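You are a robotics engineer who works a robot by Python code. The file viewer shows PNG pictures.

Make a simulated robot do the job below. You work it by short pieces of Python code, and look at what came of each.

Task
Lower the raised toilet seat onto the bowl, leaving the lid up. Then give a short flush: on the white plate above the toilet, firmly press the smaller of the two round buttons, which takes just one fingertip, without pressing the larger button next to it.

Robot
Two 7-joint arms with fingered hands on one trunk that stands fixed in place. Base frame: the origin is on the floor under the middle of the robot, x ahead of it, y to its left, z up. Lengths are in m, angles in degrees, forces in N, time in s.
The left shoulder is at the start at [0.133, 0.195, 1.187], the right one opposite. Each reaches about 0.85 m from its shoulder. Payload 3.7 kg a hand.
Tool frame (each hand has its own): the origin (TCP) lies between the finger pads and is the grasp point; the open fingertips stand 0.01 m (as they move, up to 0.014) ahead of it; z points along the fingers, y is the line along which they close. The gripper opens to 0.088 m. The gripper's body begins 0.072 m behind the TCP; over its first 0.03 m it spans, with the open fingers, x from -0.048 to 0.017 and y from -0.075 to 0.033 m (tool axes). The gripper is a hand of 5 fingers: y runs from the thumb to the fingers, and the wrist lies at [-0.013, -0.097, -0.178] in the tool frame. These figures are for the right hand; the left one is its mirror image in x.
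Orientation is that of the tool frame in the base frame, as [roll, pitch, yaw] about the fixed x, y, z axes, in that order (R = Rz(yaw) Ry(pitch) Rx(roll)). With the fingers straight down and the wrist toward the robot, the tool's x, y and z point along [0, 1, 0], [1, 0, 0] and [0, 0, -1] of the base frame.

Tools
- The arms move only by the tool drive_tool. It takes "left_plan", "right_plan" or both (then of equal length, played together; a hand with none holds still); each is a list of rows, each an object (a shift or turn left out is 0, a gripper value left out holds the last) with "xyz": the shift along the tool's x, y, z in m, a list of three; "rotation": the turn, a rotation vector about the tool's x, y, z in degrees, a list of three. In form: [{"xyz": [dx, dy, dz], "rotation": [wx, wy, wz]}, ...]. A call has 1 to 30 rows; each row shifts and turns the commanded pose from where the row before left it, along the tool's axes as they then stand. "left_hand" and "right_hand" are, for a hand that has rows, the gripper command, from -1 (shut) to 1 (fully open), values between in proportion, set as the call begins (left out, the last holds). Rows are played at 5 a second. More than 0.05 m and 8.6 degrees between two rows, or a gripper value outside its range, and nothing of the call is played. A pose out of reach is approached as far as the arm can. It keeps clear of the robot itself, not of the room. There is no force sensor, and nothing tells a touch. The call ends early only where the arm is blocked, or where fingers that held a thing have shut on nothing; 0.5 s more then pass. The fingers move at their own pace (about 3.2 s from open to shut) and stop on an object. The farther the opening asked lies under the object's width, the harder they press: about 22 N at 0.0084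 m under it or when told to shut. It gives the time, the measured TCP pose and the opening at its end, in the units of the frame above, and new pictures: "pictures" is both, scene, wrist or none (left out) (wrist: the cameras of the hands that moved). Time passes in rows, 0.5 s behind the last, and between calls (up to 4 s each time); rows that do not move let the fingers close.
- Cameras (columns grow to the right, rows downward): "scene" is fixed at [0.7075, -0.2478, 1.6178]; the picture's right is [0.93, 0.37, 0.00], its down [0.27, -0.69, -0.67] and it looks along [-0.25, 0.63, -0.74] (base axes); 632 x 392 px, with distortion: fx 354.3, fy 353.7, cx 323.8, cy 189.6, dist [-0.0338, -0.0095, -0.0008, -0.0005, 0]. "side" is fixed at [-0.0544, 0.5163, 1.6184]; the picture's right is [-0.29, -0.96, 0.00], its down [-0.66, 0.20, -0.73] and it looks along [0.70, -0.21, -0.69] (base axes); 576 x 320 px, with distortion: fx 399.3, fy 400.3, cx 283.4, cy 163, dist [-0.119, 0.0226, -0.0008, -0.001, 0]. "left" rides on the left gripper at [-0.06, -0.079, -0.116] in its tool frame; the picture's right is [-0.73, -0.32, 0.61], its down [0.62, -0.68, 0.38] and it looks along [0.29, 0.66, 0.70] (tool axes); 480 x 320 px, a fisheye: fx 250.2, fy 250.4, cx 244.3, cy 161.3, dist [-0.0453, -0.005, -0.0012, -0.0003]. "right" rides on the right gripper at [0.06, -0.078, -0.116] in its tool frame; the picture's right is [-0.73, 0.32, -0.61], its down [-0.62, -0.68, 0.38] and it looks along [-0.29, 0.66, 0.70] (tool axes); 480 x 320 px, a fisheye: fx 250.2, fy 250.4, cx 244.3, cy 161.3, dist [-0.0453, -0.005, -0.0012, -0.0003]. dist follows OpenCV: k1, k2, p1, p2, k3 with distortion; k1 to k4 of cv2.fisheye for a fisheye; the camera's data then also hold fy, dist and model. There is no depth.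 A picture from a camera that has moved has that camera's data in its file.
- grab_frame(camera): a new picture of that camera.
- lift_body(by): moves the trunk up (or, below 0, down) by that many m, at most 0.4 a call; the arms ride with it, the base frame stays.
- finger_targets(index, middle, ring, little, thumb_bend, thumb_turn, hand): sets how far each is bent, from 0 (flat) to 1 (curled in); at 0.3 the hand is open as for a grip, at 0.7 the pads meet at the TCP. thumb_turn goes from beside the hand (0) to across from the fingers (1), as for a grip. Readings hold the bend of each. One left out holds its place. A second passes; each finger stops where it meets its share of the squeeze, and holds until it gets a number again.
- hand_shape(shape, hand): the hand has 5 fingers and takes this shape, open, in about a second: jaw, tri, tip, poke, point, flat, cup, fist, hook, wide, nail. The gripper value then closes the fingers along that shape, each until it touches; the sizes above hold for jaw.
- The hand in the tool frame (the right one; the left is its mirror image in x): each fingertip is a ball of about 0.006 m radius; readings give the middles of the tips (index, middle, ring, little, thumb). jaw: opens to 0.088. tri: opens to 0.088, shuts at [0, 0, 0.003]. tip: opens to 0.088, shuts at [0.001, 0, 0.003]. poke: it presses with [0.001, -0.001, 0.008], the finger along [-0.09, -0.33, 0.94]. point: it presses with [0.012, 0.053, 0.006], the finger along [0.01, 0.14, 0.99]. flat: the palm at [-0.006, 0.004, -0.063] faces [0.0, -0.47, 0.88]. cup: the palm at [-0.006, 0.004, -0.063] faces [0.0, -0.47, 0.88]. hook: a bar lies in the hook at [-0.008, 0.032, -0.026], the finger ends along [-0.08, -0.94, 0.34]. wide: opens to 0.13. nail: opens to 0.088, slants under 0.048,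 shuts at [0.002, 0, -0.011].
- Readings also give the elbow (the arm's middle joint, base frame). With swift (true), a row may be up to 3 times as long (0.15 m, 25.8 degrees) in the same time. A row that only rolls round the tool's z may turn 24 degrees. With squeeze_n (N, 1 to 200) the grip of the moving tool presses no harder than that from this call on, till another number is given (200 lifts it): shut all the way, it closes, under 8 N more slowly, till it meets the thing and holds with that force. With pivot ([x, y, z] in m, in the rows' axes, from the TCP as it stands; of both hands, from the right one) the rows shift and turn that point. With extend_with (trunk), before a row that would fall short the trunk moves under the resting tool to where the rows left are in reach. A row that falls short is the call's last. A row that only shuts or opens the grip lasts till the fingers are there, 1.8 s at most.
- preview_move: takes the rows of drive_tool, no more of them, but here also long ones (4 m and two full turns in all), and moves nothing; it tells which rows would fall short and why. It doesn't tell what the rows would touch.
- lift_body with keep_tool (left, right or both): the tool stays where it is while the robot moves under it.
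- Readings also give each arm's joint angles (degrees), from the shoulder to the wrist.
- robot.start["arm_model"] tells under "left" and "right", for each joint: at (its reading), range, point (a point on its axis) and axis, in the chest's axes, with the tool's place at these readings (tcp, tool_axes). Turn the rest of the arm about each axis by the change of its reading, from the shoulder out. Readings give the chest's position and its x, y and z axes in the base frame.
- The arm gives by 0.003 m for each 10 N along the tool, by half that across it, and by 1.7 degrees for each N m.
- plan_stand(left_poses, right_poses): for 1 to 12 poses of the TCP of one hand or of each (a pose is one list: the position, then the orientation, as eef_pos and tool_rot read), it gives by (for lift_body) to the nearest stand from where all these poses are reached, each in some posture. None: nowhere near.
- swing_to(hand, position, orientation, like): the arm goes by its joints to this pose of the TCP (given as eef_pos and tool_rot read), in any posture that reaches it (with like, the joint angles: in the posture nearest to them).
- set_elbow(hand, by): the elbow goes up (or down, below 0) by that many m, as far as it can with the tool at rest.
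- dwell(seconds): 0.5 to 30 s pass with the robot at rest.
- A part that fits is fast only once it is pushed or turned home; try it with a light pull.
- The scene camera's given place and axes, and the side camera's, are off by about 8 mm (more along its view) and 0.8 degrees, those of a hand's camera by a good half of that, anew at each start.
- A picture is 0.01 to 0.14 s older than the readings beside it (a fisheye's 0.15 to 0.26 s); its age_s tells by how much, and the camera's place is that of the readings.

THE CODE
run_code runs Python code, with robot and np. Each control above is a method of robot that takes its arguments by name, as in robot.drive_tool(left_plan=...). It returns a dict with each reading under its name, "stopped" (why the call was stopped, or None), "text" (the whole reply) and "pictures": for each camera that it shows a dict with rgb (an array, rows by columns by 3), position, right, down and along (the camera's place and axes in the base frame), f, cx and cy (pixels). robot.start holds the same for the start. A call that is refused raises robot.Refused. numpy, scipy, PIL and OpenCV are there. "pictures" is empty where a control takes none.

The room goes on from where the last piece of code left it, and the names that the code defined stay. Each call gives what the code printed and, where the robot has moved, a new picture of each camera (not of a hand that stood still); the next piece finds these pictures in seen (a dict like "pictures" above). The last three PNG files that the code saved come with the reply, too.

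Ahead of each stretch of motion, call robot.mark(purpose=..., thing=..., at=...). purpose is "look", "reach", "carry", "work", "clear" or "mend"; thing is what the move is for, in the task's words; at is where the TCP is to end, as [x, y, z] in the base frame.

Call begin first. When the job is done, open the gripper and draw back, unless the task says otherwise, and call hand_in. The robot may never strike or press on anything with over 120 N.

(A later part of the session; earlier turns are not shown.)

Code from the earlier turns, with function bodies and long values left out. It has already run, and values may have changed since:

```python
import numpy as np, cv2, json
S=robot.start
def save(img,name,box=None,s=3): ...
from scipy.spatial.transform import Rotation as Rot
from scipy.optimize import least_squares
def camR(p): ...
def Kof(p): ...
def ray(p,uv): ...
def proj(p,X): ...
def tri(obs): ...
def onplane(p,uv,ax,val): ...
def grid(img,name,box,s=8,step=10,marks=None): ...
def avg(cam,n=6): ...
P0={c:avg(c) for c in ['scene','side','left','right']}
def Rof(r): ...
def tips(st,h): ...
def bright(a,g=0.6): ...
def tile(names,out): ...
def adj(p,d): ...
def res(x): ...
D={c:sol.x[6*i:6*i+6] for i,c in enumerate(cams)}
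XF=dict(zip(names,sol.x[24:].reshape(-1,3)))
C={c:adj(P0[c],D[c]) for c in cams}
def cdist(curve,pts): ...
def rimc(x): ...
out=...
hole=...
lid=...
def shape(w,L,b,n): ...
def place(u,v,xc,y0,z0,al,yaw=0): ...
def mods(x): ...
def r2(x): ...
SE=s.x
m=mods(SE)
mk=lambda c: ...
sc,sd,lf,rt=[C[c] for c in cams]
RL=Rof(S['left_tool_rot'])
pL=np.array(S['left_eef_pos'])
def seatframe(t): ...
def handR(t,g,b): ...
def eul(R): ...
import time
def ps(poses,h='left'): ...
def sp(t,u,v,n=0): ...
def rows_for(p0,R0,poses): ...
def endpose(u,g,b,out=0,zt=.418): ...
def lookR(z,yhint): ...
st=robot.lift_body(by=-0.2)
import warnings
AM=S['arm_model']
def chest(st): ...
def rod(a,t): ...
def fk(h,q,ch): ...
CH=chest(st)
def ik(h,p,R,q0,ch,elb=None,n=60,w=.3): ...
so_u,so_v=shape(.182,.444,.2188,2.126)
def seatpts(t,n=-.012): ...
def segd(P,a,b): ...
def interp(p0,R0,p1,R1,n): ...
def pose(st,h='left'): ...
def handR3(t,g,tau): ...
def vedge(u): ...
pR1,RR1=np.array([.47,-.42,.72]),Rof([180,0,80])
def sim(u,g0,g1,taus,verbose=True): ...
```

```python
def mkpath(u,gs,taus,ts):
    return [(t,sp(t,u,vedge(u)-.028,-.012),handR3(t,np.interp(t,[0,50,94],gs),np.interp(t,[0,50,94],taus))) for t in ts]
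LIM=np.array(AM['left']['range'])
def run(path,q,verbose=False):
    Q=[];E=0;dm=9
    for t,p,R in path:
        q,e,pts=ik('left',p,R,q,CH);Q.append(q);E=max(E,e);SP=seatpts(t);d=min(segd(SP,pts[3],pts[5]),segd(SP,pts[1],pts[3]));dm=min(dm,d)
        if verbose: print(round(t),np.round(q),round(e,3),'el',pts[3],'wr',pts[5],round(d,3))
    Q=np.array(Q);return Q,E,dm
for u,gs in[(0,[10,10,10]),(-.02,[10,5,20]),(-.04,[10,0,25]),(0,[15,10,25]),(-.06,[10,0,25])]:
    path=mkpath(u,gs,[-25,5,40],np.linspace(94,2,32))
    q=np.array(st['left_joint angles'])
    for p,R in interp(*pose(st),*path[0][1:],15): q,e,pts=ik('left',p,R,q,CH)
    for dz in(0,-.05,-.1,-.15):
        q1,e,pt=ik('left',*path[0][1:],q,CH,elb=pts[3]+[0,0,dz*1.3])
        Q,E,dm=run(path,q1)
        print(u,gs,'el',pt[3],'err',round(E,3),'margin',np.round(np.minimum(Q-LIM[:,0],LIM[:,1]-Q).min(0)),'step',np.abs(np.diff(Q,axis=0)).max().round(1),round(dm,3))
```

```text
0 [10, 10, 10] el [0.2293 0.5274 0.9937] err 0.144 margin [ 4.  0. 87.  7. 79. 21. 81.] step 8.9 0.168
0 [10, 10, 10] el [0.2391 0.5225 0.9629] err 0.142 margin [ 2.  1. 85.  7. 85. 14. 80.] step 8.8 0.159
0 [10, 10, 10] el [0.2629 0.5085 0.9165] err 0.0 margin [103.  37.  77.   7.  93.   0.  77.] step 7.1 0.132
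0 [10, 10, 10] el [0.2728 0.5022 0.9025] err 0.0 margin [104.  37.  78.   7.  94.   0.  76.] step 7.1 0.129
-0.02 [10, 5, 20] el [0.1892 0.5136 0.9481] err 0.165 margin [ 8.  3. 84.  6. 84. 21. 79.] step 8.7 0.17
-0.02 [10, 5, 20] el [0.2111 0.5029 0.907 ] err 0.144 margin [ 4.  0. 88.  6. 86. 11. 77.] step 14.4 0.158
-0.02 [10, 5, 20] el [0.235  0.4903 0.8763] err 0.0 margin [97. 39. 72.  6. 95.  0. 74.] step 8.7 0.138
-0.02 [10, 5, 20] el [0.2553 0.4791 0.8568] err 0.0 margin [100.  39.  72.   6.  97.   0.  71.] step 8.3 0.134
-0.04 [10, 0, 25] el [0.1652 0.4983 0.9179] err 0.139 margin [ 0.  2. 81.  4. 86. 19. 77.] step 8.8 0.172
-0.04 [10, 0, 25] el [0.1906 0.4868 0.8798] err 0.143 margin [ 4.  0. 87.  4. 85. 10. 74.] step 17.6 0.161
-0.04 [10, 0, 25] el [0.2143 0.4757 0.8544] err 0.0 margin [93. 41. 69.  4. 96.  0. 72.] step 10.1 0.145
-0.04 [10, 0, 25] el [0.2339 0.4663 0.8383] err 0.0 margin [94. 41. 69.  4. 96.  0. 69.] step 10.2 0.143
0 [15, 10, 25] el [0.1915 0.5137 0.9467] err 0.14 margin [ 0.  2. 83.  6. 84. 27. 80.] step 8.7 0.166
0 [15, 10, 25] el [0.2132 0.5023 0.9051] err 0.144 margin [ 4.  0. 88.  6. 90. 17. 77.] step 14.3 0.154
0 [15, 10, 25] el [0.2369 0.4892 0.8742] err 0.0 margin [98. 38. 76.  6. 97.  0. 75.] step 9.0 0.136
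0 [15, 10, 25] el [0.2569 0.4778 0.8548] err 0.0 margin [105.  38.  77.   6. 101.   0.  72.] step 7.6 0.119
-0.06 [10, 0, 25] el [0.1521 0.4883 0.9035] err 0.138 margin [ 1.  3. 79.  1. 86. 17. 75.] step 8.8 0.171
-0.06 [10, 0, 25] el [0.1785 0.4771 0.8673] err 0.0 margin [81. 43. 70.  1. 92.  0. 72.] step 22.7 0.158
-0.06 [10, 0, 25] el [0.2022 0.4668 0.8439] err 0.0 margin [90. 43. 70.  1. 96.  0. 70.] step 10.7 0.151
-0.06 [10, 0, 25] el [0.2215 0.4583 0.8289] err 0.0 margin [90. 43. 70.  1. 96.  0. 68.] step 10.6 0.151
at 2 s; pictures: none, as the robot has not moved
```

```python
t0=time.time()
for u,gs,taus in[(0,[20,10,25],[-28,-10,40]),(0,[20,12,25],[-28,-20,40]),(.01,[25,15,25],[-28,-10,40]),(-.02,[20,8,20],[-28,-10,40])]:
    path=mkpath(u,gs,taus,np.linspace(94,2,32))
    q=np.array(st['left_joint angles'])
    for p,R in interp(*pose(st),*path[0][1:],15): q,e,pts=ik('left',p,R,q,CH)
    print(u,gs,taus,robot.preview_move(left_plan=rows_for(*pose(st),[x[1:] for x in path[::2]+path[-1:]]))['text'].split('\nleft fing')[0])
    for dz in(0,-.05,-.1,-.15):
        q1,e,pt=ik('left',*path[0][1:],q,CH,elb=pts[3]+[0,0,dz*1.3])
        Q,E,dm=run(path,q1)
        print('   el',pt[3],np.round(q1),'err',round(E,3),'margin',np.round(np.minimum(Q-LIM[:,0],LIM[:,1]-Q).min(0)),'step',np.abs(np.diff(Q,axis=0)).max().round(1),round(dm,3))
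_=run(path,q1,True)
print(time.time()-t0)
```

```text
0 [20, 10, 25] [-28, -10, 40] left hand would fall short: row 14, 15, 16, 17 (row 14: joint 1, 2 at its end (1 is at the shoulder); short by 0.025 m and 2.0 degrees; another posture of the arm reaches the last pose; with extend_with the robot looks for a place from which the rows are in reach)
   el [0.1915 0.5137 0.9467] [  2.  67.  61. 106.  80. -87. -92.] err 0.141 margin [ 5.  1. 86. 10. 81. 26. 80.] step 8.4 0.166
   el [0.2132 0.5023 0.9051] [ 20.  62.  52. 106.  73. -96. -95.] err 0.143 margin [ 7.  0. 94. 10. 80. 17. 77.] step 17.8 0.153
   el [0.2369 0.4892 0.8742] [  32.   58.   49.  106.   67. -104.  -97.] err 0.0 margin [98. 39. 82. 10. 91.  7. 75.] step 6.9 0.135
   el [0.2569 0.4778 0.8548] [  39.   54.   47.  106.   62. -109. -100.] err 0.0 margin [105.  38.  87.  10.  95.   0.  72.] step 6.9 0.118
0 [20, 12, 25] [-28, -20, 40] left hand would fall short: row 14, 15, 16, 17 (row 14: joint 1, 2 at its end (1 is at the shoulder); short by 0.012 m and 1.0 degrees; another posture of the arm reaches the last pose; with extend_with the robot looks for a place from which the rows are in reach)
   el [0.1915 0.5137 0.9467] [  2.  67.  61. 106.  80. -87. -92.] err 0.129 margin [ 3.  0. 86. 11. 75. 26. 80.] step 9.3 0.165
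   el [0.2132 0.5023 0.9051] [ 20.  62.  52. 106.  73. -96. -95.] err 0.0 margin [86. 41. 77. 11. 79. 16. 77.] step 15.1 0.153
   el [0.2369 0.4892 0.8742] [  32.   58.   49.  106.   67. -104.  -97.] err 0.0 margin [98. 38. 86. 11. 87.  7. 75.] step 7.2 0.133
   el [0.2569 0.4778 0.8548] [  39.   54.   47.  106.   62. -109. -100.] err 0.0 margin [105.  37.  91.  11.  91.   0.  72.] step 7.2 0.117
0.01 [25, 15, 25] [-28, -10, 40] left hand would fall short: row 14, 15, 16, 17 (row 14: joint 1, 2 at its end (1 is at the shoulder); short by 0.023 m and 2.0 degrees; another posture of the arm reaches the last pose; with extend_with the robot looks for a place from which the rows are in reach)
   el [0.1982 0.5167 0.954 ] [  2.  69.  60. 104.  81. -85. -92.] err 0.14 margin [ 5.  2. 87.  9. 82. 29. 80.] step 8.5 0.163
   el [0.2186 0.5057 0.9118] [ 21.  64.  50. 104.  74. -94. -94.] err 0.141 margin [ 6.  1. 93.  9. 83. 19. 78.] step 18.2 0.151
   el [0.2422 0.492  0.8792] [  33.   59.   46.  104.   67. -103.  -97.] err 0.0 margin [99. 39. 84.  9. 92.  9. 75.] step 6.9 0.132
   el [0.2625 0.48   0.8586] [  41.   55.   45.  104.   62. -108. -100.] err 0.0 margin [107.  37.  90.   9.  98.   1.  72.] step 6.9 0.11
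-0.02 [20, 8, 20] [-28, -10, 40] left hand would fall short: row 14, 15, 16, 17 (row 14: joint 1, 2 at its end (1 is at the shoulder); short by 0.024 m and 2.0 degrees; another posture of the arm reaches the last pose; with extend_with the robot looks for a place from which the rows are in reach)
   el [0.1892 0.5136 0.9481] [  1.  67.  63. 106.  80. -92. -93.] err 0.139 margin [ 4.  2. 84.  7. 80. 21. 79.] step 8.5 0.17
   el [0.2111 0.5029 0.907 ] [  19.   63.   54.  106.   74. -102.  -95.] err 0.0 margin [85. 42. 75.  7. 82. 11. 77.] step 19.7 0.157
   el [0.235  0.4903 0.8763] [  31.   58.   50.  106.   67. -109.  -98.] err 0.0 margin [97. 40. 83.  7. 90.  2. 74.] step 6.7 0.137
   el [0.2553 0.4791 0.8568] [  39.   54.   48.  106.   62. -115. -101.] err 0.0 margin [100.  40.  84.   7.  91.   0.  71.] step 6.7 0.133
94 [  39.   54.   48.  106.   62. -115. -101.] 0.0 el [0.2553 0.4791 0.8568] wr [0.4729 0.5656 1.0579] 0.144
91 [  37.   55.   47.  110.   65. -115.  -97.] 0.0 el [0.2492 0.4804 0.8587] wr [0.475  0.5449 1.0591] 0.141
88 [  35.   55.   46.  114.   67. -115.  -93.] 0.0 el [0.2451 0.4814 0.8603] wr [0.4773 0.5242 1.0592] 0.138
85 [  34.   55.   45.  117.   69. -114.  -89.] 0.0 el [0.2429 0.482  0.8614] wr [0.4799 0.5035 1.0581] 0.136
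82 [  34.   56.   43.  120.   71. -114.  -85.] 0.0 el [0.2425 0.4823 0.8619] wr [0.4827 0.4829 1.0558] 0.135
79 [  35.   55.   40.  123.   72. -115.  -82.] 0.0 el [0.2449 0.4813 0.8602] wr [0.4857 0.4623 1.0524] 0.133
76 [  35.   55.   37.  126.   72. -115.  -78.] 0.0 el [0.2478 0.4805 0.8588] wr [0.4888 0.442  1.0478] 0.133
73 [  36.   55.   33.  129.   73. -114.  -75.] 0.0 el [0.2514 0.4798 0.8577] wr [0.4921 0.4219 1.042 ] 0.134
70 [  37.   56.   29.  131.   73. -114.  -71.] 0.0 el [0.2557 0.479  0.8566] wr [0.4956 0.4021 1.0351] 0.136
67 [  39.   56.   25.  133.   73. -113.  -68.] 0.0 el [0.2609 0.478  0.8554] wr [0.4991 0.3827 1.027 ] 0.14
64 [  40.   56.   20.  134.   72. -112.  -64.] 0.0 el [0.2669 0.4764 0.8534] wr [0.5026 0.3638 1.0178] 0.144
61 [  42.   55.   14.  135.   71. -112.  -61.] 0.0 el [0.2737 0.4737 0.8501] wr [0.5062 0.3454 1.0075] 0.148
58 [  44.   54.    9.  136.   69. -111.  -58.] 0.0 el [0.2811 0.4693 0.8448] wr [0.5097 0.3275 0.9961] 0.151
55 [  46.   53.    4.  137.   67. -111.  -56.] 0.0 el [0.2884 0.4631 0.8375] wr [0.5132 0.3103 0.9836] 0.155
52 [  48.   51.   -1.  137.   65. -111.  -54.] 0.0 el [0.2949 0.4551 0.8285] wr [0.5166 0.2937 0.9702] 0.157
49 [  49.   49.   -6.  137.   62. -110.  -52.] 0.0 el [0.3004 0.446  0.8189] wr [0.5191 0.2766 0.9557] 0.16
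47 [  50.   47.  -12.  137.   56. -110.  -51.] 0.0 el [0.3057 0.4368 0.8099] wr [0.5175 0.2536 0.9398] 0.162
44 [  51.   45.  -18.  137.   50. -110.  -50.] 0.0 el [0.3102 0.4265 0.8005] wr [0.516  0.2316 0.9228] 0.163
41 [  52.   43.  -23.  136.   45. -110.  -49.] 0.0 el [0.3139 0.4156 0.7912] wr [0.5145 0.2104 0.9049] 0.165
38 [  53.   41.  -29.  134.   39. -110.  -49.] 0.0 el [0.3166 0.4045 0.7824] wr [0.5131 0.1902 0.886 ] 0.167
35 [  53.   39.  -33.  132.   34. -109.  -49.] 0.0 el [0.3186 0.3934 0.7742] wr [0.5118 0.171  0.8662] 0.169
32 [  53.   37.  -38.  130.   29. -108.  -49.] 0.0 el [0.3201 0.3825 0.7667] wr [0.5106 0.1528 0.8455] 0.171
29 [  54.   35.  -42.  127.   25. -107.  -49.] 0.0 el [0.3212 0.3717 0.7598] wr [0.5094 0.1357 0.8241] 0.174
26 [  54.   33.  -45.  123.   21. -105.  -50.] 0.0 el [0.3222 0.361  0.7535] wr [0.5084 0.1197 0.8019] 0.176
23 [  54.   31.  -49.  119.   17. -104.  -50.] 0.0 el [0.3231 0.3504 0.7478] wr [0.5074 0.1048 0.7791] 0.178
20 [  54.   29.  -51.  115.   14. -102.  -50.] 0.0 el [0.3241 0.3397 0.7426] wr [0.5065 0.0911 0.7557] 0.181
17 [  54.   28.  -54.  110.   11. -100.  -50.] 0.0 el [0.3252 0.3289 0.7378] wr [0.5056 0.0786 0.7317] 0.183
14 [ 55.  26. -56. 105.   8. -98. -50.] 0.0 el [0.3266 0.3178 0.7334] wr [0.5049 0.0673 0.7072] 0.185
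11 [ 55.  24. -58. 100.   6. -96. -50.] 0.0 el [0.3283 0.3063 0.7295] wr [0.5043 0.0572 0.6822] 0.186
8 [ 55.  21. -60.  94.   4. -93. -50.] 0.0 el [0.3303 0.2942 0.7259] wr [0.5037 0.0483 0.6569] 0.187
5 [ 56.  19. -61.  88.   3. -91. -50.] 0.0 el [0.3328 0.2813 0.7228] wr [0.5032 0.0407 0.6313] 0.188
2 [ 56.  17. -63.  81.   1. -88. -50.] 0.0 el [0.3359 0.2673 0.7201] wr [0.5028 0.0344 0.6055] 0.188
4.3179144859313965
at 2 s; pictures: scene, side
```

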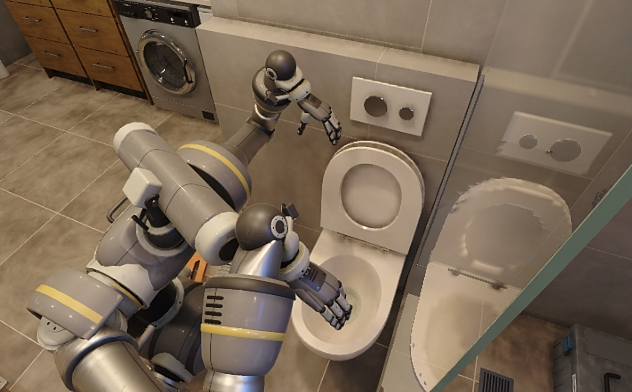

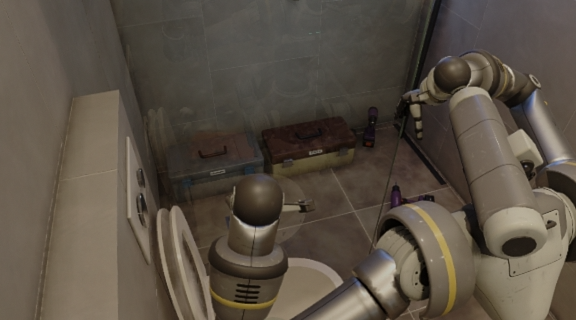

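```python
U=-.012
Rg=handR3(94,22,39)
pg=sp(94,U,vedge(U)-.028,-.012)
qg,e,pts=ik('left',pg,Rg,[33,58,49,106,67,-104,-97],CH);print(pg,np.round(qg),pts[3],pts[5])
pA=np.array([.50,.535,.975])
q=qg
for p,R in interp(pg,Rg,pA,Rg,10): q,e,pts=ik('left',p,R,q,CH)
qA=q;print(np.round(qA),e,pts[3],pts[5],eul(Rg))
q0=np.array(st['left_joint angles'])
for s_ in np.linspace(0,1,9):
    p,R,pts,_=fk('left',q0+(qA-q0)*s_,CH);print(p,'wr',pts[5],'cam',p+R@[-.06,-.079,-.116],'thumb',p+R@[0,-.05,0],'idx',p+R@[0,.05,0])
```

```text
[0.537  0.5924 0.8655] [  32.   58.   49.  105.   68. -107.  -98.] [0.2357 0.4907 0.8771] [0.474  0.569  1.0569]
[  20.   69.   68.  116.   87. -114.  -81.] 1.418177258250328e-06 [0.2217 0.5172 0.9454] [0.437  0.5116 1.1664] [-145.313   -21.9436    1.6144]
[0.4122 0.4322 1.0265] wr [0.3147 0.4443 1.2039] cam [0.3329 0.3719 1.1421] thumb [0.3622 0.4321 1.0263] idx [0.4622 0.4323 1.0266]
[0.4207 0.4457 1.0214] wr [0.3296 0.4543 1.2024] cam [0.3347 0.3869 1.1329] thumb [0.3714 0.4536 1.0229] idx [0.4701 0.4378 1.0198]
[0.4302 0.4594 1.016 ] wr [0.3448 0.4639 1.1999] cam [0.3376 0.4041 1.124 ] thumb [0.3828 0.475  1.0199] idx [0.4775 0.4439 1.012 ]
[0.4405 0.4732 1.0102] wr [0.3602 0.473  1.1965] cam [0.3419 0.4231 1.1155] thumb [0.3964 0.4958 1.0173] idx [0.4845 0.4506 1.0032]
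[0.4515 0.4867 1.0041] wr [0.3758 0.4816 1.1923] cam [0.3479 0.4436 1.1076] thumb [0.412  0.5155 1.0148] idx [0.491  0.458  0.9935]
[0.4631 0.4999 0.9976] wr [0.3914 0.4897 1.1871] cam [0.3557 0.4651 1.1004] thumb [0.4293 0.5337 1.0122] idx [0.4969 0.466  0.9831]
[0.4752 0.5124 0.9907] wr [0.4068 0.4974 1.181 ] cam [0.3657 0.4871 1.0939] thumb [0.4481 0.55   1.0093] idx [0.5024 0.4748 0.972 ]
[0.4876 0.5241 0.9831] wr [0.4221 0.5047 1.1741] cam [0.3777 0.5093 1.0881] thumb [0.4678 0.5641 1.0058] idx [0.5074 0.4842 0.9605]
[0.5   0.535 0.975] wr [0.437  0.5116 1.1664] cam [0.392  0.5309 1.0828] thumb [0.4882 0.5758 1.0014] idx [0.5118 0.4942 0.9486]
at 2 s; pictures: none, as the robot has not moved
```

```python
for pA,g,ta in[((.51,.56,.945),32,42),((.50,.555,.945),38,42),((.52,.565,.94),30,40)]:
    pA=np.array(pA);RA=handR3(94,g,ta);q=qg
    for p,R in interp(pg,Rg,pA,RA,10): q,e,pts=ik('left',p,R,q,CH)
    qA=q;print(pA,g,np.round(qA),pts[3],pts[5])
    for p,R in interp(pA,RA,pg,Rg,10): q,e,pts=ik('left',p,R,q,CH)
    print('  back',np.round(q),pts[3])
    SP=seatpts(94);dm=[]
    for s_ in np.linspace(0,1,11):
        p,R,pts,_=fk('left',q0+(qA-q0)*s_,CH);T=p+np.array(st['left_fingertips'])@R.T
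        dm.append((np.linalg.norm(T[:,None]-SP[None],axis=2).min(),T[:,1].max(),pts[5][1]))
    print(np.array(dm).T)
```

```text
[0.51  0.56  0.945] 32 [  34.   57.   61.  118.   72. -114.  -90.] [0.237  0.4885 0.8728] [0.4162 0.5252 1.1214]
  back [  32.   58.   50.  105.   69. -107.  -98.] [0.2355 0.4908 0.8772]
[[0.2009 0.1894 0.1777 0.1655 0.1532 0.1407 0.1279 0.114  0.1007 0.0879 0.075 ]
 [0.468  0.4762 0.4836 0.4947 0.5145 0.5332 0.5505 0.5661 0.5796 0.5909 0.5996]
 [0.4443 0.4551 0.4656 0.4755 0.4848 0.4936 0.5016 0.5088 0.5152 0.5207 0.5252]]
[0.5   0.555 0.945] 38 [  34.   52.   65.  123.   72. -112.  -92.] [0.2303 0.4741 0.8498] [0.3887 0.5195 1.1108]
  back [  32.   58.   50.  105.   69. -107.  -98.] [0.2355 0.4908 0.8773]
[[0.2009 0.1897 0.1783 0.1666 0.1548 0.1428 0.1304 0.1169 0.1041 0.0922 0.0804]
 [0.468  0.4761 0.4833 0.4937 0.5132 0.5314 0.5482 0.5632 0.5761 0.5866 0.5945]
 [0.4443 0.4544 0.4642 0.4735 0.4822 0.4904 0.4978 0.5045 0.5104 0.5154 0.5195]]
[0.52  0.565 0.94 ] 30 [  35.   58.   58.  115.   73. -113.  -91.] [0.2415 0.4931 0.8813] [0.4316 0.5374 1.1204]
  back [  32.   58.   49.  105.   68. -107.  -98.] [0.2356 0.4907 0.877 ]
[[0.2009 0.1892 0.1772 0.1647 0.1518 0.1387 0.1254 0.1101 0.0966 0.0832 0.0699]
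 [0.468  0.4764 0.4841 0.4964 0.5168 0.5361 0.554  0.5702 0.5844 0.5963 0.6057]
 [0.4443 0.4566 0.4685 0.4799 0.4906 0.5005 0.5097 0.5181 0.5255 0.532  0.5374]]
at 2 s; pictures: none, as the robot has not moved
```

```python
pA=np.array([.505,.557,.943]);RA=handR3(94,36,42);q=qg
for p,R in interp(pg,Rg,pA,RA,10): q,e,pts=ik('left',p,R,q,CH)
robot.mark(purpose='reach',thing='raised toilet seat',at=[float(a) for a in pA])
st=robot.swing_to(hand='left',position=[float(a) for a in pA],orientation=[float(a) for a in eul(RA)],like=[float(a) for a in q]);print(st['text'])
```

```text
clock: 5.0
left_eef_pos: [0.5056, 0.5578, 0.9436]
left_tool_rot: [-142.8, -36.1, 2.8]
left_opening: 0.0878
left_shape: jaw
left_bend: [0.3, 0.3, 0.3, 0.3, 0.3, 0.97]
left_fingertips: [[-0.0058, 0.0487, 0.0019], [0.0085, 0.0496, 0.0026], [0.0226, 0.0504, -0.0007], [0.0358, 0.0481, -0.0152], [-0.0003, -0.0502, 0.0007]]
left_joint angles: [-19.1, 60.4, 89.8, 121.0, 87.8, -81.7, -86.0]
left_elbow: [0.1262, 0.4996, 0.9669]
right_eef_pos: [0.5951, 0.0042, 1.0298]
right_tool_rot: [-174.5, 0.2, 89.9]
right_opening: 0.0878
right_shape: jaw
right_bend: [0.3, 0.3, 0.3, 0.3, 0.3, 0.97]
right_fingertips: [[0.005, 0.0489, 0.0021], [-0.0094, 0.0497, 0.0031], [-0.0227, 0.0497, 0.0007], [-0.0359, 0.0481, -0.016], [-0.0003, -0.0496, 0.0011]]
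right_joint angles: [142.1, 21.0, -64.1, 120.0, -100.5, 115.1, -88.2]
right_elbow: [0.5629, -0.2889, 1.0934]
trunk travel left (down, up): [-0.064, 0.351]
chest position: [0.2351, 0.0004, 1.0478]
chest axes: [[0.7314, 0.0001, -0.6819], [0.0, 1.0, 0.0001], [0.6819, 0.0, 0.7314]]
at 5 s; pictures: scene, left, side
```

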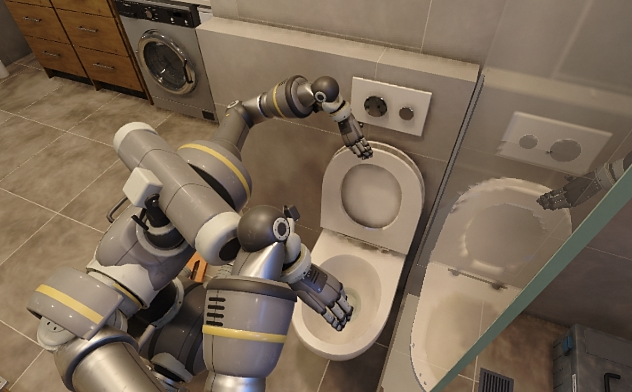

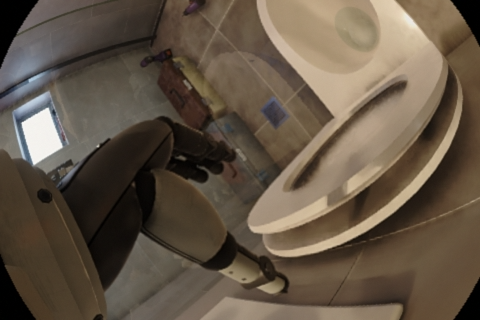

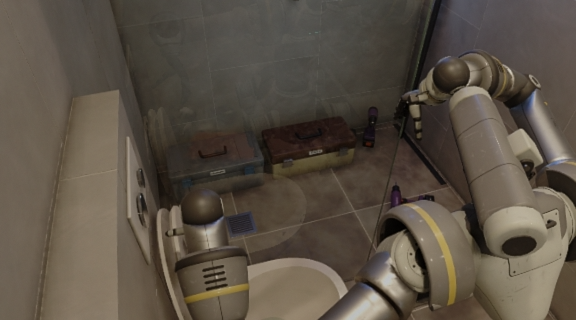

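```python
CH=chest(st)
L1=adj(avg('left'),D['left'])
mkc=lambda c:[(proj(c,m[0]),(255,0,0)),(proj(c,m[0]+[0,.013,-.001]),(255,255,0)),(proj(c,m[1]),(0,0,255)),(proj(c,m[2]),(0,255,255)),(proj(c,tips(st,'left')),(0,255,0)),(proj(c,[XF['BL'],XF['BL']+[.228,0,0]]),(255,0,255))]
grid(bright(L1['rgb'],.8),'a.png',(200,30,480,320),5,marks=mkc(L1))
grid(bright(L1['rgb'],.8),'b.png',(230,140,420,310),7)
path=mkpath(U,[20,10,22],[-28,-12,39],np.linspace(94,2,24))
print(robot.preview_move(left_plan=rows_for(*pose(st),[x[1:] for x in path]))['text'])
```

```text
left hand would fall short: row 20, 21, 22, 23, 24 (row 20: joint 1, 2 at its end (1 is at the shoulder); short by 0.014 m and 1.0 degrees; another posture of the arm reaches the last pose; with extend_with the robot looks for a place from which the rows are in reach)
left fingertips at the last pose, as now bent (base frame): [[0.523, 0.118, 0.391], [0.536, 0.113, 0.39], [0.549, 0.106, 0.391], [0.556, 0.09, 0.401], [0.543, 0.161, 0.478]]
at 5 s; pictures: scene, side, a.png, b.png
```

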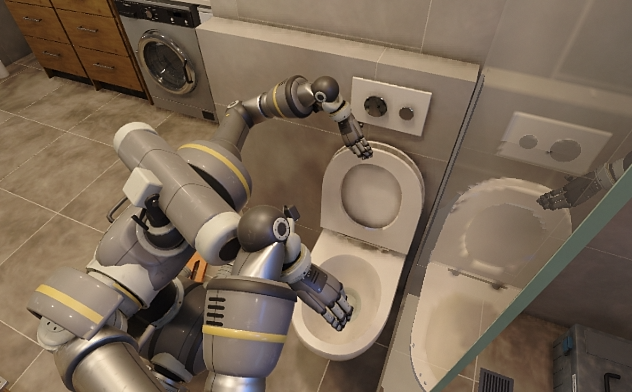

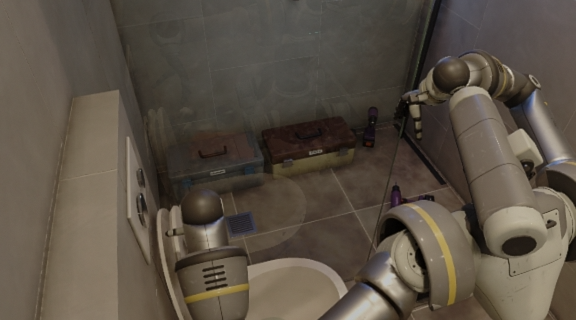

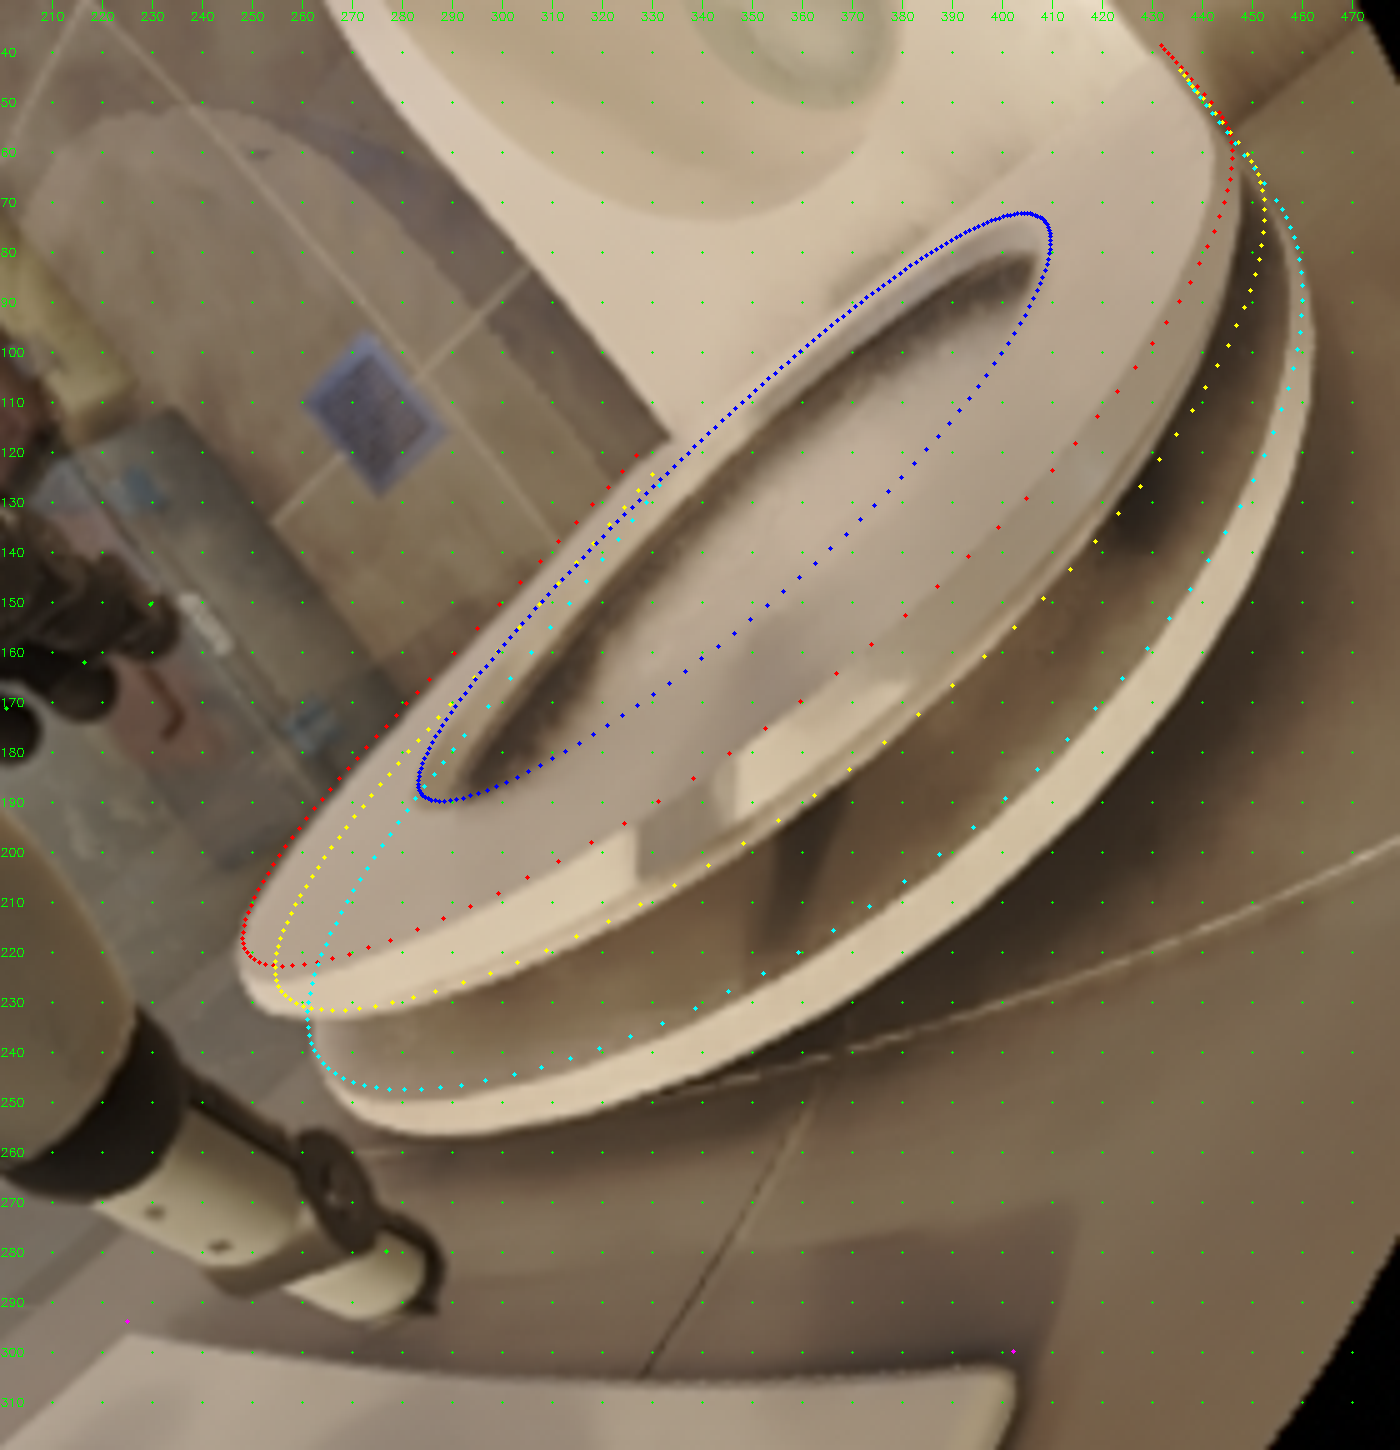

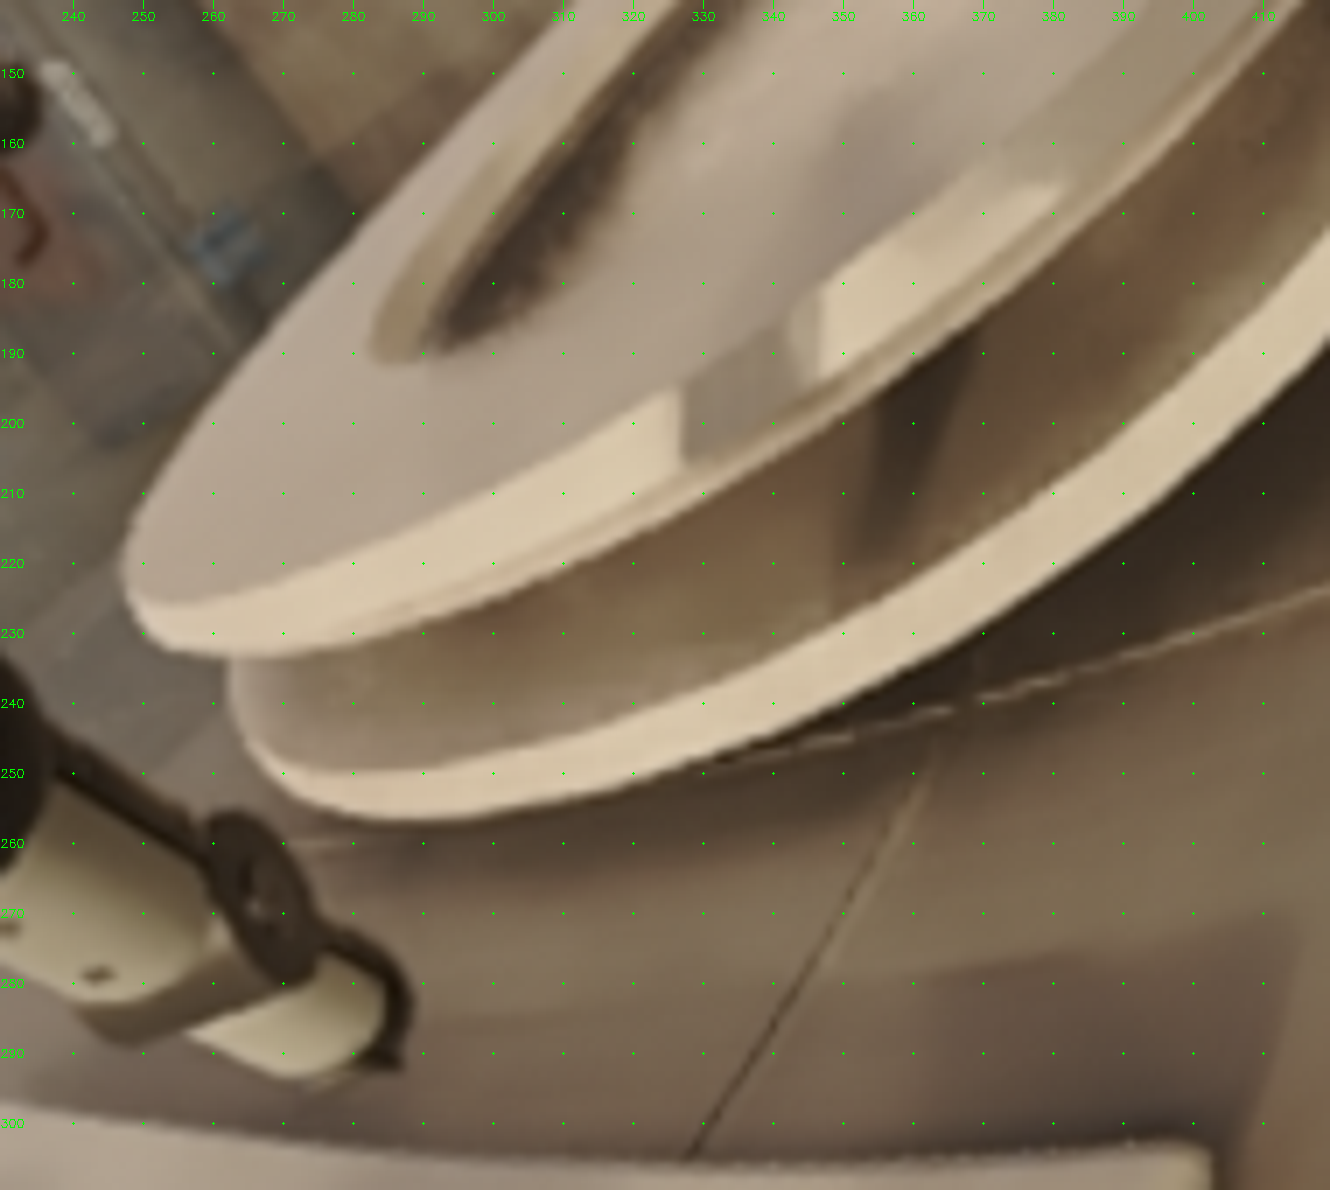

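```python
C['L1']=L1
out['L1']=[(255,225.6),(270,224),(290,215.3),(310,204.6),(326,194.5),(348,180),(370,163.2),(248,216),(255,204),(270,184.5),(290,162),(442.5,62),(438,83)]
hole['L1']=[(284,191),(290,191),(283,186),(290,174.5)]
lid['L1']=[(262,236),(265,244),(272,248.7),(290,249.3),(310,245.5),(330,238.3),(350,228.5),(370,216.5),(390,201.5),(410,182),(450,126),(457,95)]
s=least_squares(r2,SE,x_scale=[.01,.01,.02,.01,.01,.01,.2,.01,.01,.01,.1,.01,.02,.01,.02],loss='soft_l1')
print(np.round(s.x,4),np.std(s.fun));SE=s.x;m=mods(SE)
for cv in m: print(cv[cv[:,2].argmax()])
print('BL',tri([(sc,(349.5,118.2)),(lf,(226.7,296.5)),(L1,(399,303))]),'BR',tri([(sc,(420.5,135.8)),(L1,(225,296.5))]))
zt=m[0][:,2].max()
for uv in[(310,204.6),(313,216),(314,218.3),(322,241.5),(325,250)]: print(onplane(L1,uv,2,zt))
robot.mark(purpose='reach',thing='raised toilet seat',at=[float(a) for a in pA])
st=robot.set_elbow(hand='left',by=-0.11);print(st['text']);CH=chest(st)
print(robot.preview_move(left_plan=rows_for(*pose(st),[x[1:] for x in path]))['text'])
```

```text
[ 0.5487  0.5567  0.0761  0.1819  0.4458  0.2316  2.1632  0.1147  0.1662  0.2273  0.0399  0.5734  0.1128  0.4491 -0.001 ] 0.7618546154206284
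[0.5531 0.5906 0.8965]
[0.5478 0.5866 0.8445]
[0.5531 0.6239 0.8983]
BL (array([0.4363, 0.6418, 0.9502]), [array([-0.1, -0.2]), array([-0.4, -0.5]), array([ 1.2, -1.6])]) BR (array([0.6639, 0.6441, 0.9491]), [array([ 0.2, -0.7]), array([ 0.3, -1.7])])
[0.5072 0.5894 0.8965]
[0.512  0.5991 0.8965]
[0.5127 0.6013 0.8965]
[0.5215 0.6243 0.8965]
[0.5249 0.6336 0.8965]
clock: 7.0
left_eef_pos: [0.5052, 0.5576, 0.944]
left_tool_rot: [-142.8, -36.1, 2.8]
left_opening: 0.0878
left_shape: jaw
left_bend: [0.3, 0.3, 0.3, 0.3, 0.3, 0.97]
left_fingertips: [[-0.0058, 0.0487, 0.0019], [0.0085, 0.0496, 0.0026], [0.0226, 0.0504, -0.0007], [0.0358, 0.0481, -0.0152], [-0.0003, -0.0502, 0.0007]]
left_joint angles: [31.5, 54.0, 65.2, 121.1, 72.8, -111.0, -90.8]
left_elbow: [0.228, 0.4837, 0.8618]
right_eef_pos: [0.594, 0.0041, 1.0289]
right_tool_rot: [-174.5, 0.2, 89.9]
right_opening: 0.0878
right_shape: jaw
right_bend: [0.3, 0.3, 0.3, 0.3, 0.3, 0.97]
right_fingertips: [[0.005, 0.0489, 0.0021], [-0.0094, 0.0497, 0.0031], [-0.0227, 0.0497, 0.0007], [-0.0359, 0.0481, -0.016], [-0.0003, -0.0496, 0.0011]]
right_joint angles: [142.6, 20.9, -63.8, 120.0, -100.3, 115.4, -88.1]
right_elbow: [0.5646, -0.2905, 1.098]
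trunk travel left (down, up): [-0.064, 0.351]
chest position: [0.2354, 0.0005, 1.0464]
chest axes: [[0.728, 0.0, -0.6856], [0.0, 1.0, 0.0], [0.6856, -0.0001, 0.728]]
every row is in reach
left fingertips at the last pose, as now bent (base frame): [[0.523, 0.118, 0.391], [0.537, 0.113, 0.389], [0.549, 0.106, 0.391], [0.557, 0.09, 0.401], [0.543, 0.161, 0.477]]
at 7 s; pictures: scene, side
```

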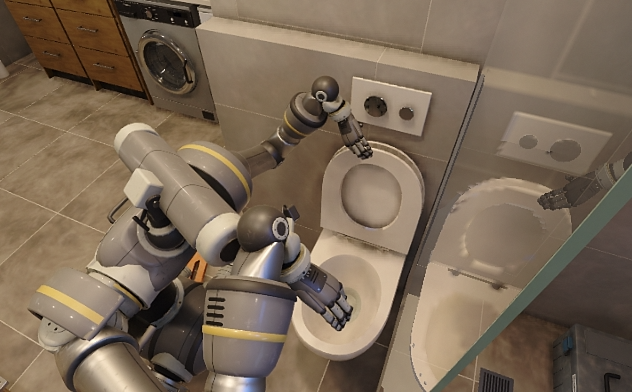

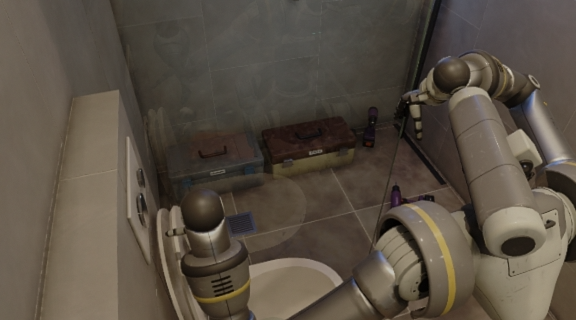

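```python
cmd=(pA.copy(),RA.copy())
def ease(p0,R0,p1,R1,n):
    rv=Rot.from_matrix(R0.T@R1).as_rotvec();ss=[(1-np.cos(np.pi*k/n))/2 for k in range(1,n+1)]
    return [(p0+(p1-p0)*s_,R0@Rot.from_rotvec(rv*s_).as_matrix()) for s_ in ss]
def show(st):
    for k in st:
        if k not in('text','pictures') and not k.startswith('right_') and k!='chest axes': print(k,st[k])
def go(poses,**kw):
    global cmd,st,CH
    st=robot.drive_tool(left_plan=rows_for(*cmd,poses),**kw);cmd=poses[-1];CH=chest(st);show(st)
    p,R=pose(st);print('err',p-cmd[0],Rot.from_matrix(R@cmd[1].T).as_rotvec(degrees=True));print('tips',tips(st,'left'))
OP=.032;TH=np.array([0,-OP/2-.006,.002])
Rg=handR3(94,22,38)
ph=np.array([.535,.612,.915])-Rg@TH
poses=ease(*cmd,ph,Rg,10)
print(robot.preview_move(left_plan=rows_for(*cmd,poses))['text'])
robot.mark(purpose='reach',thing='raised toilet seat',at=[float(a) for a in ph])
go(poses,left_hand=-1+2*OP/.088)
L2=adj(avg('left'),D['left']);S2=adj(avg('side'),D['side']);C2=adj(avg('scene'),D['scene'])
grid(bright(L2['rgb'],.8),'a.png',(150,100,400,320),5,marks=mkc(L2))
grid(bright(S2['rgb'],.8),'b.png',(120,170,240,300),8,marks=mkc(S2)[4:5])
grid(bright(C2['rgb'],.8),'c.png',(320,80,430,190),8,marks=mkc(C2)[4:5])
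```

```text
every row is in reach
left fingertips at the last pose, as now bent (base frame): [[0.547, 0.553, 0.877], [0.56, 0.553, 0.881], [0.572, 0.552, 0.888], [0.579, 0.545, 0.906], [0.528, 0.635, 0.93]]
stopped None
clock 9.2
left_eef_pos [0.5393, 0.5927, 0.9043]
left_tool_rot [-146.2, -22.0, 1.5]
left_opening 0.0325
left_shape jaw
left_bend [0.56, 0.55, 0.55, 0.55, 0.54, 1.0]
left_fingertips [[-0.0054, 0.0217, 0.0027], [0.0086, 0.022, 0.0024], [0.0229, 0.0228, -0.0002], [0.0356, 0.0238, -0.0098], [-0.0004, -0.0229, 0.0015]]
left_joint angles [16.9, 68.1, 58.7, 103.3, 80.2, -101.3, -93.8]
left_elbow [0.2177, 0.5119, 0.9346]
left joints allow a turn about the tool's z of [60.0, -360.0]
trunk travel left (down, up) [-0.064, 0.351]
chest position [0.2355, 0.0006, 1.0467]
err [-0.0002 -0.     -0.0009] [ 0.1063 -0.0535 -0.0721]
tips [[0.5401 0.5762 0.889 ]
 [0.553  0.5761 0.8943]
 [0.5657 0.5743 0.9013]
 [0.5749 0.5684 0.9129]
 [0.5341 0.6124 0.9148]]
at 9 s; pictures: scene, left, side, a.png, b.png, c.png
```

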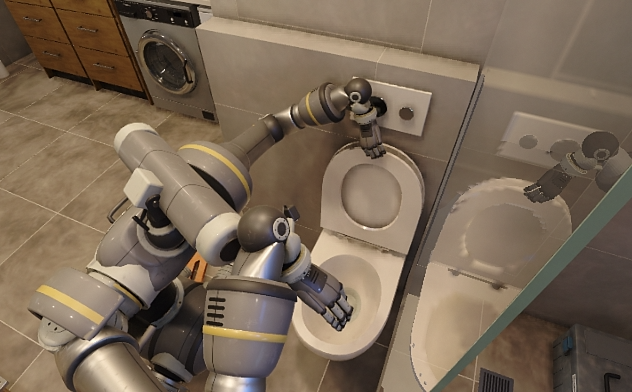

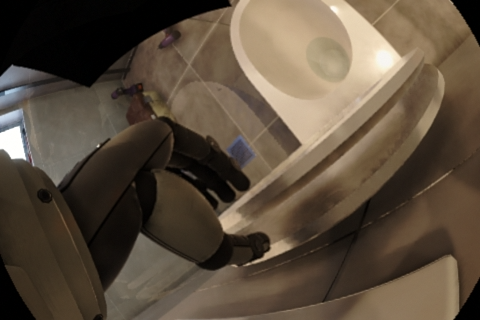

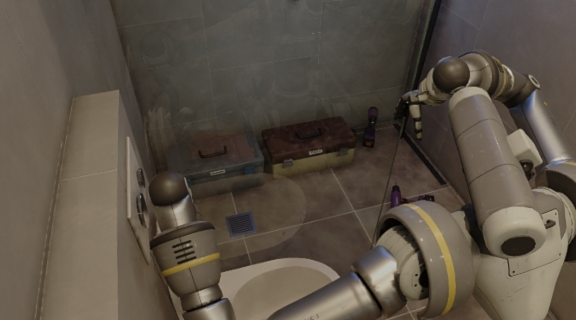

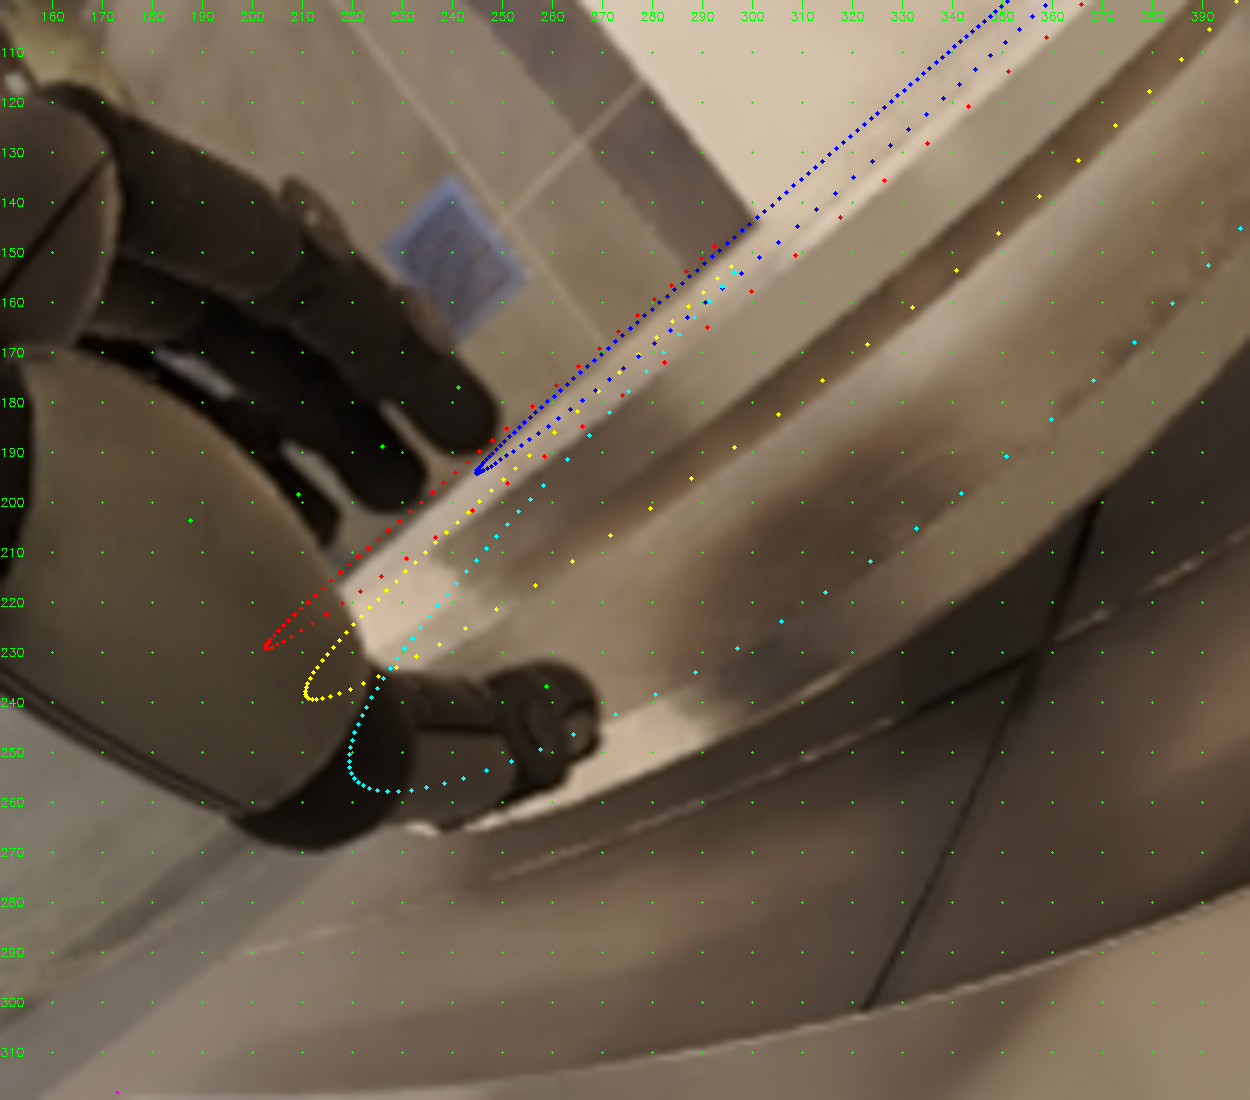

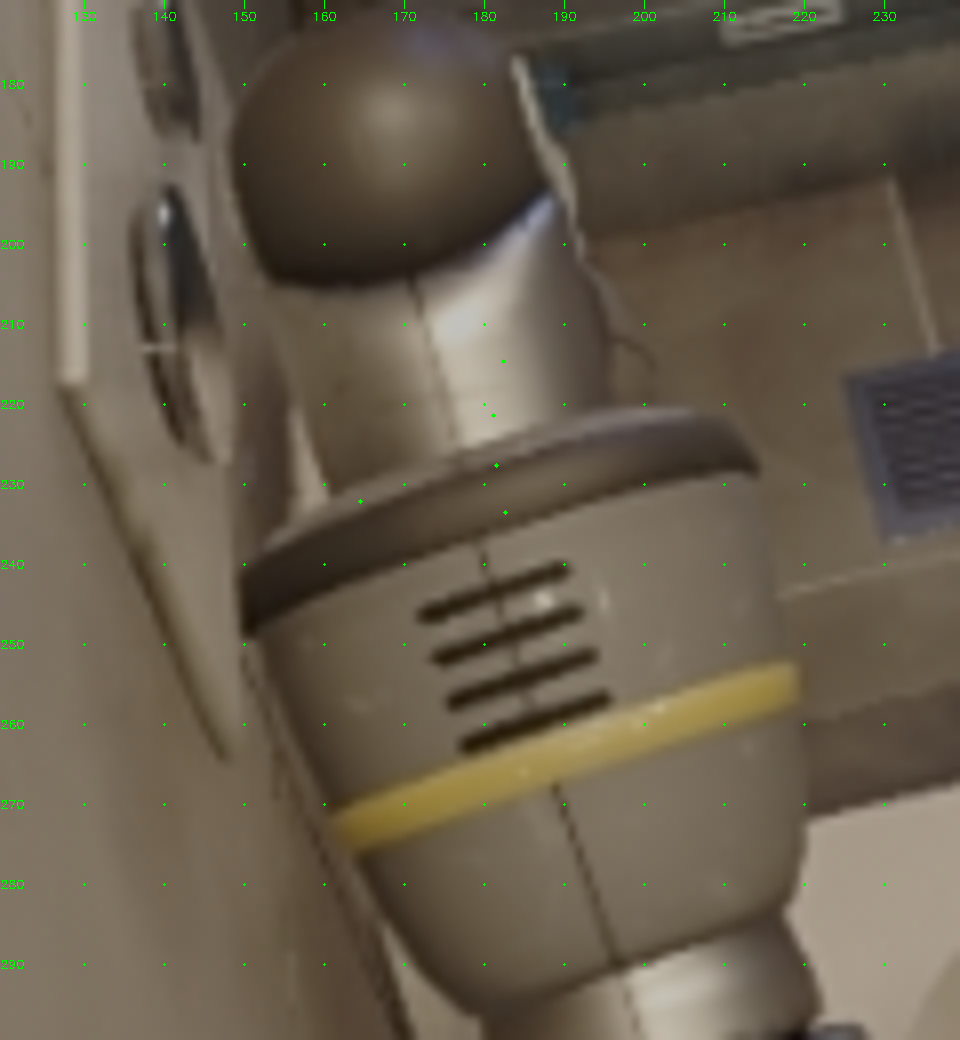

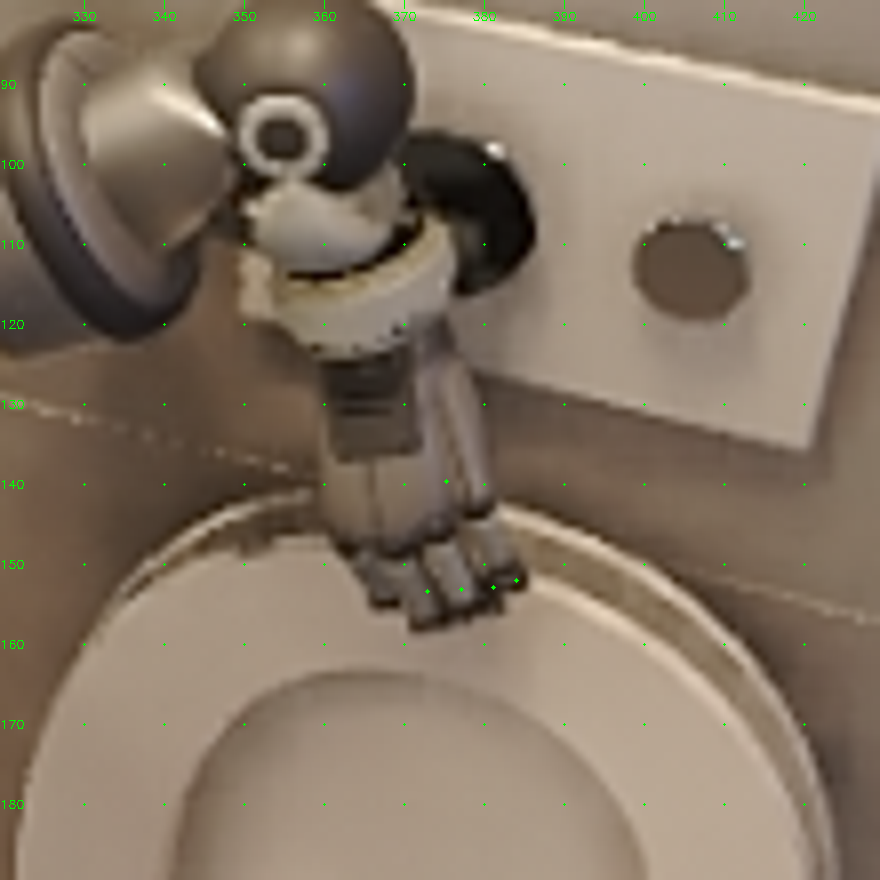

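```python
L2raw=avg('left',2)
def intool(p,pp,RR): return RR.T@(p['position']-pp),RR.T@camR(p)
a0=intool(P0['left'],pL,RL);a2=intool(L2raw,*pose(st))
print(a0[0],a2[0],Rot.from_matrix(a0[1].T@a2[1]).as_rotvec(degrees=True))
MOUNT=intool(C['left'],pL,RL);print(MOUNT)
print('offset in base',RL@(a0[0]-[-.06,-.079,-.116]),pose(st)[1]@(a2[0]-[-.06,-.079,-.116]))
def handcam(img,pp,RR,mount=None):
    mount=mount or MOUNT
    q=dict(img);q['position']=pp+RR@mount[0];q['right'],q['down'],q['along']=(RR@mount[1]).T;return q
L2b=handcam(L2,*pose(st))
L1b=handcam(L1,np.array([0.5056,0.5578,0.9436]),Rof([-142.8,-36.1,2.8]))
grid(bright(L2['rgb'],.8),'a.png',(150,30,480,320),4,marks=mkc(L2b))
grid(bright(L1['rgb'],.8),'b.png',(200,30,480,320),4,marks=mkc(L1b))
```

```text
[-0.0605 -0.0765 -0.1169] [-0.0588 -0.0795 -0.1168] [-0.1183  0.0929 -0.1052]
(array([-0.0628, -0.078 , -0.1186]), array([[-0.7265,  0.6264,  0.2826],
       [-0.3335, -0.681 ,  0.652 ],
       [ 0.6008,  0.3794,  0.7036]]))
offset in base [ 0.0025 -0.0005  0.0009] [0.0008 0.     0.0014]
at 9 s; pictures: a.png, b.png
```

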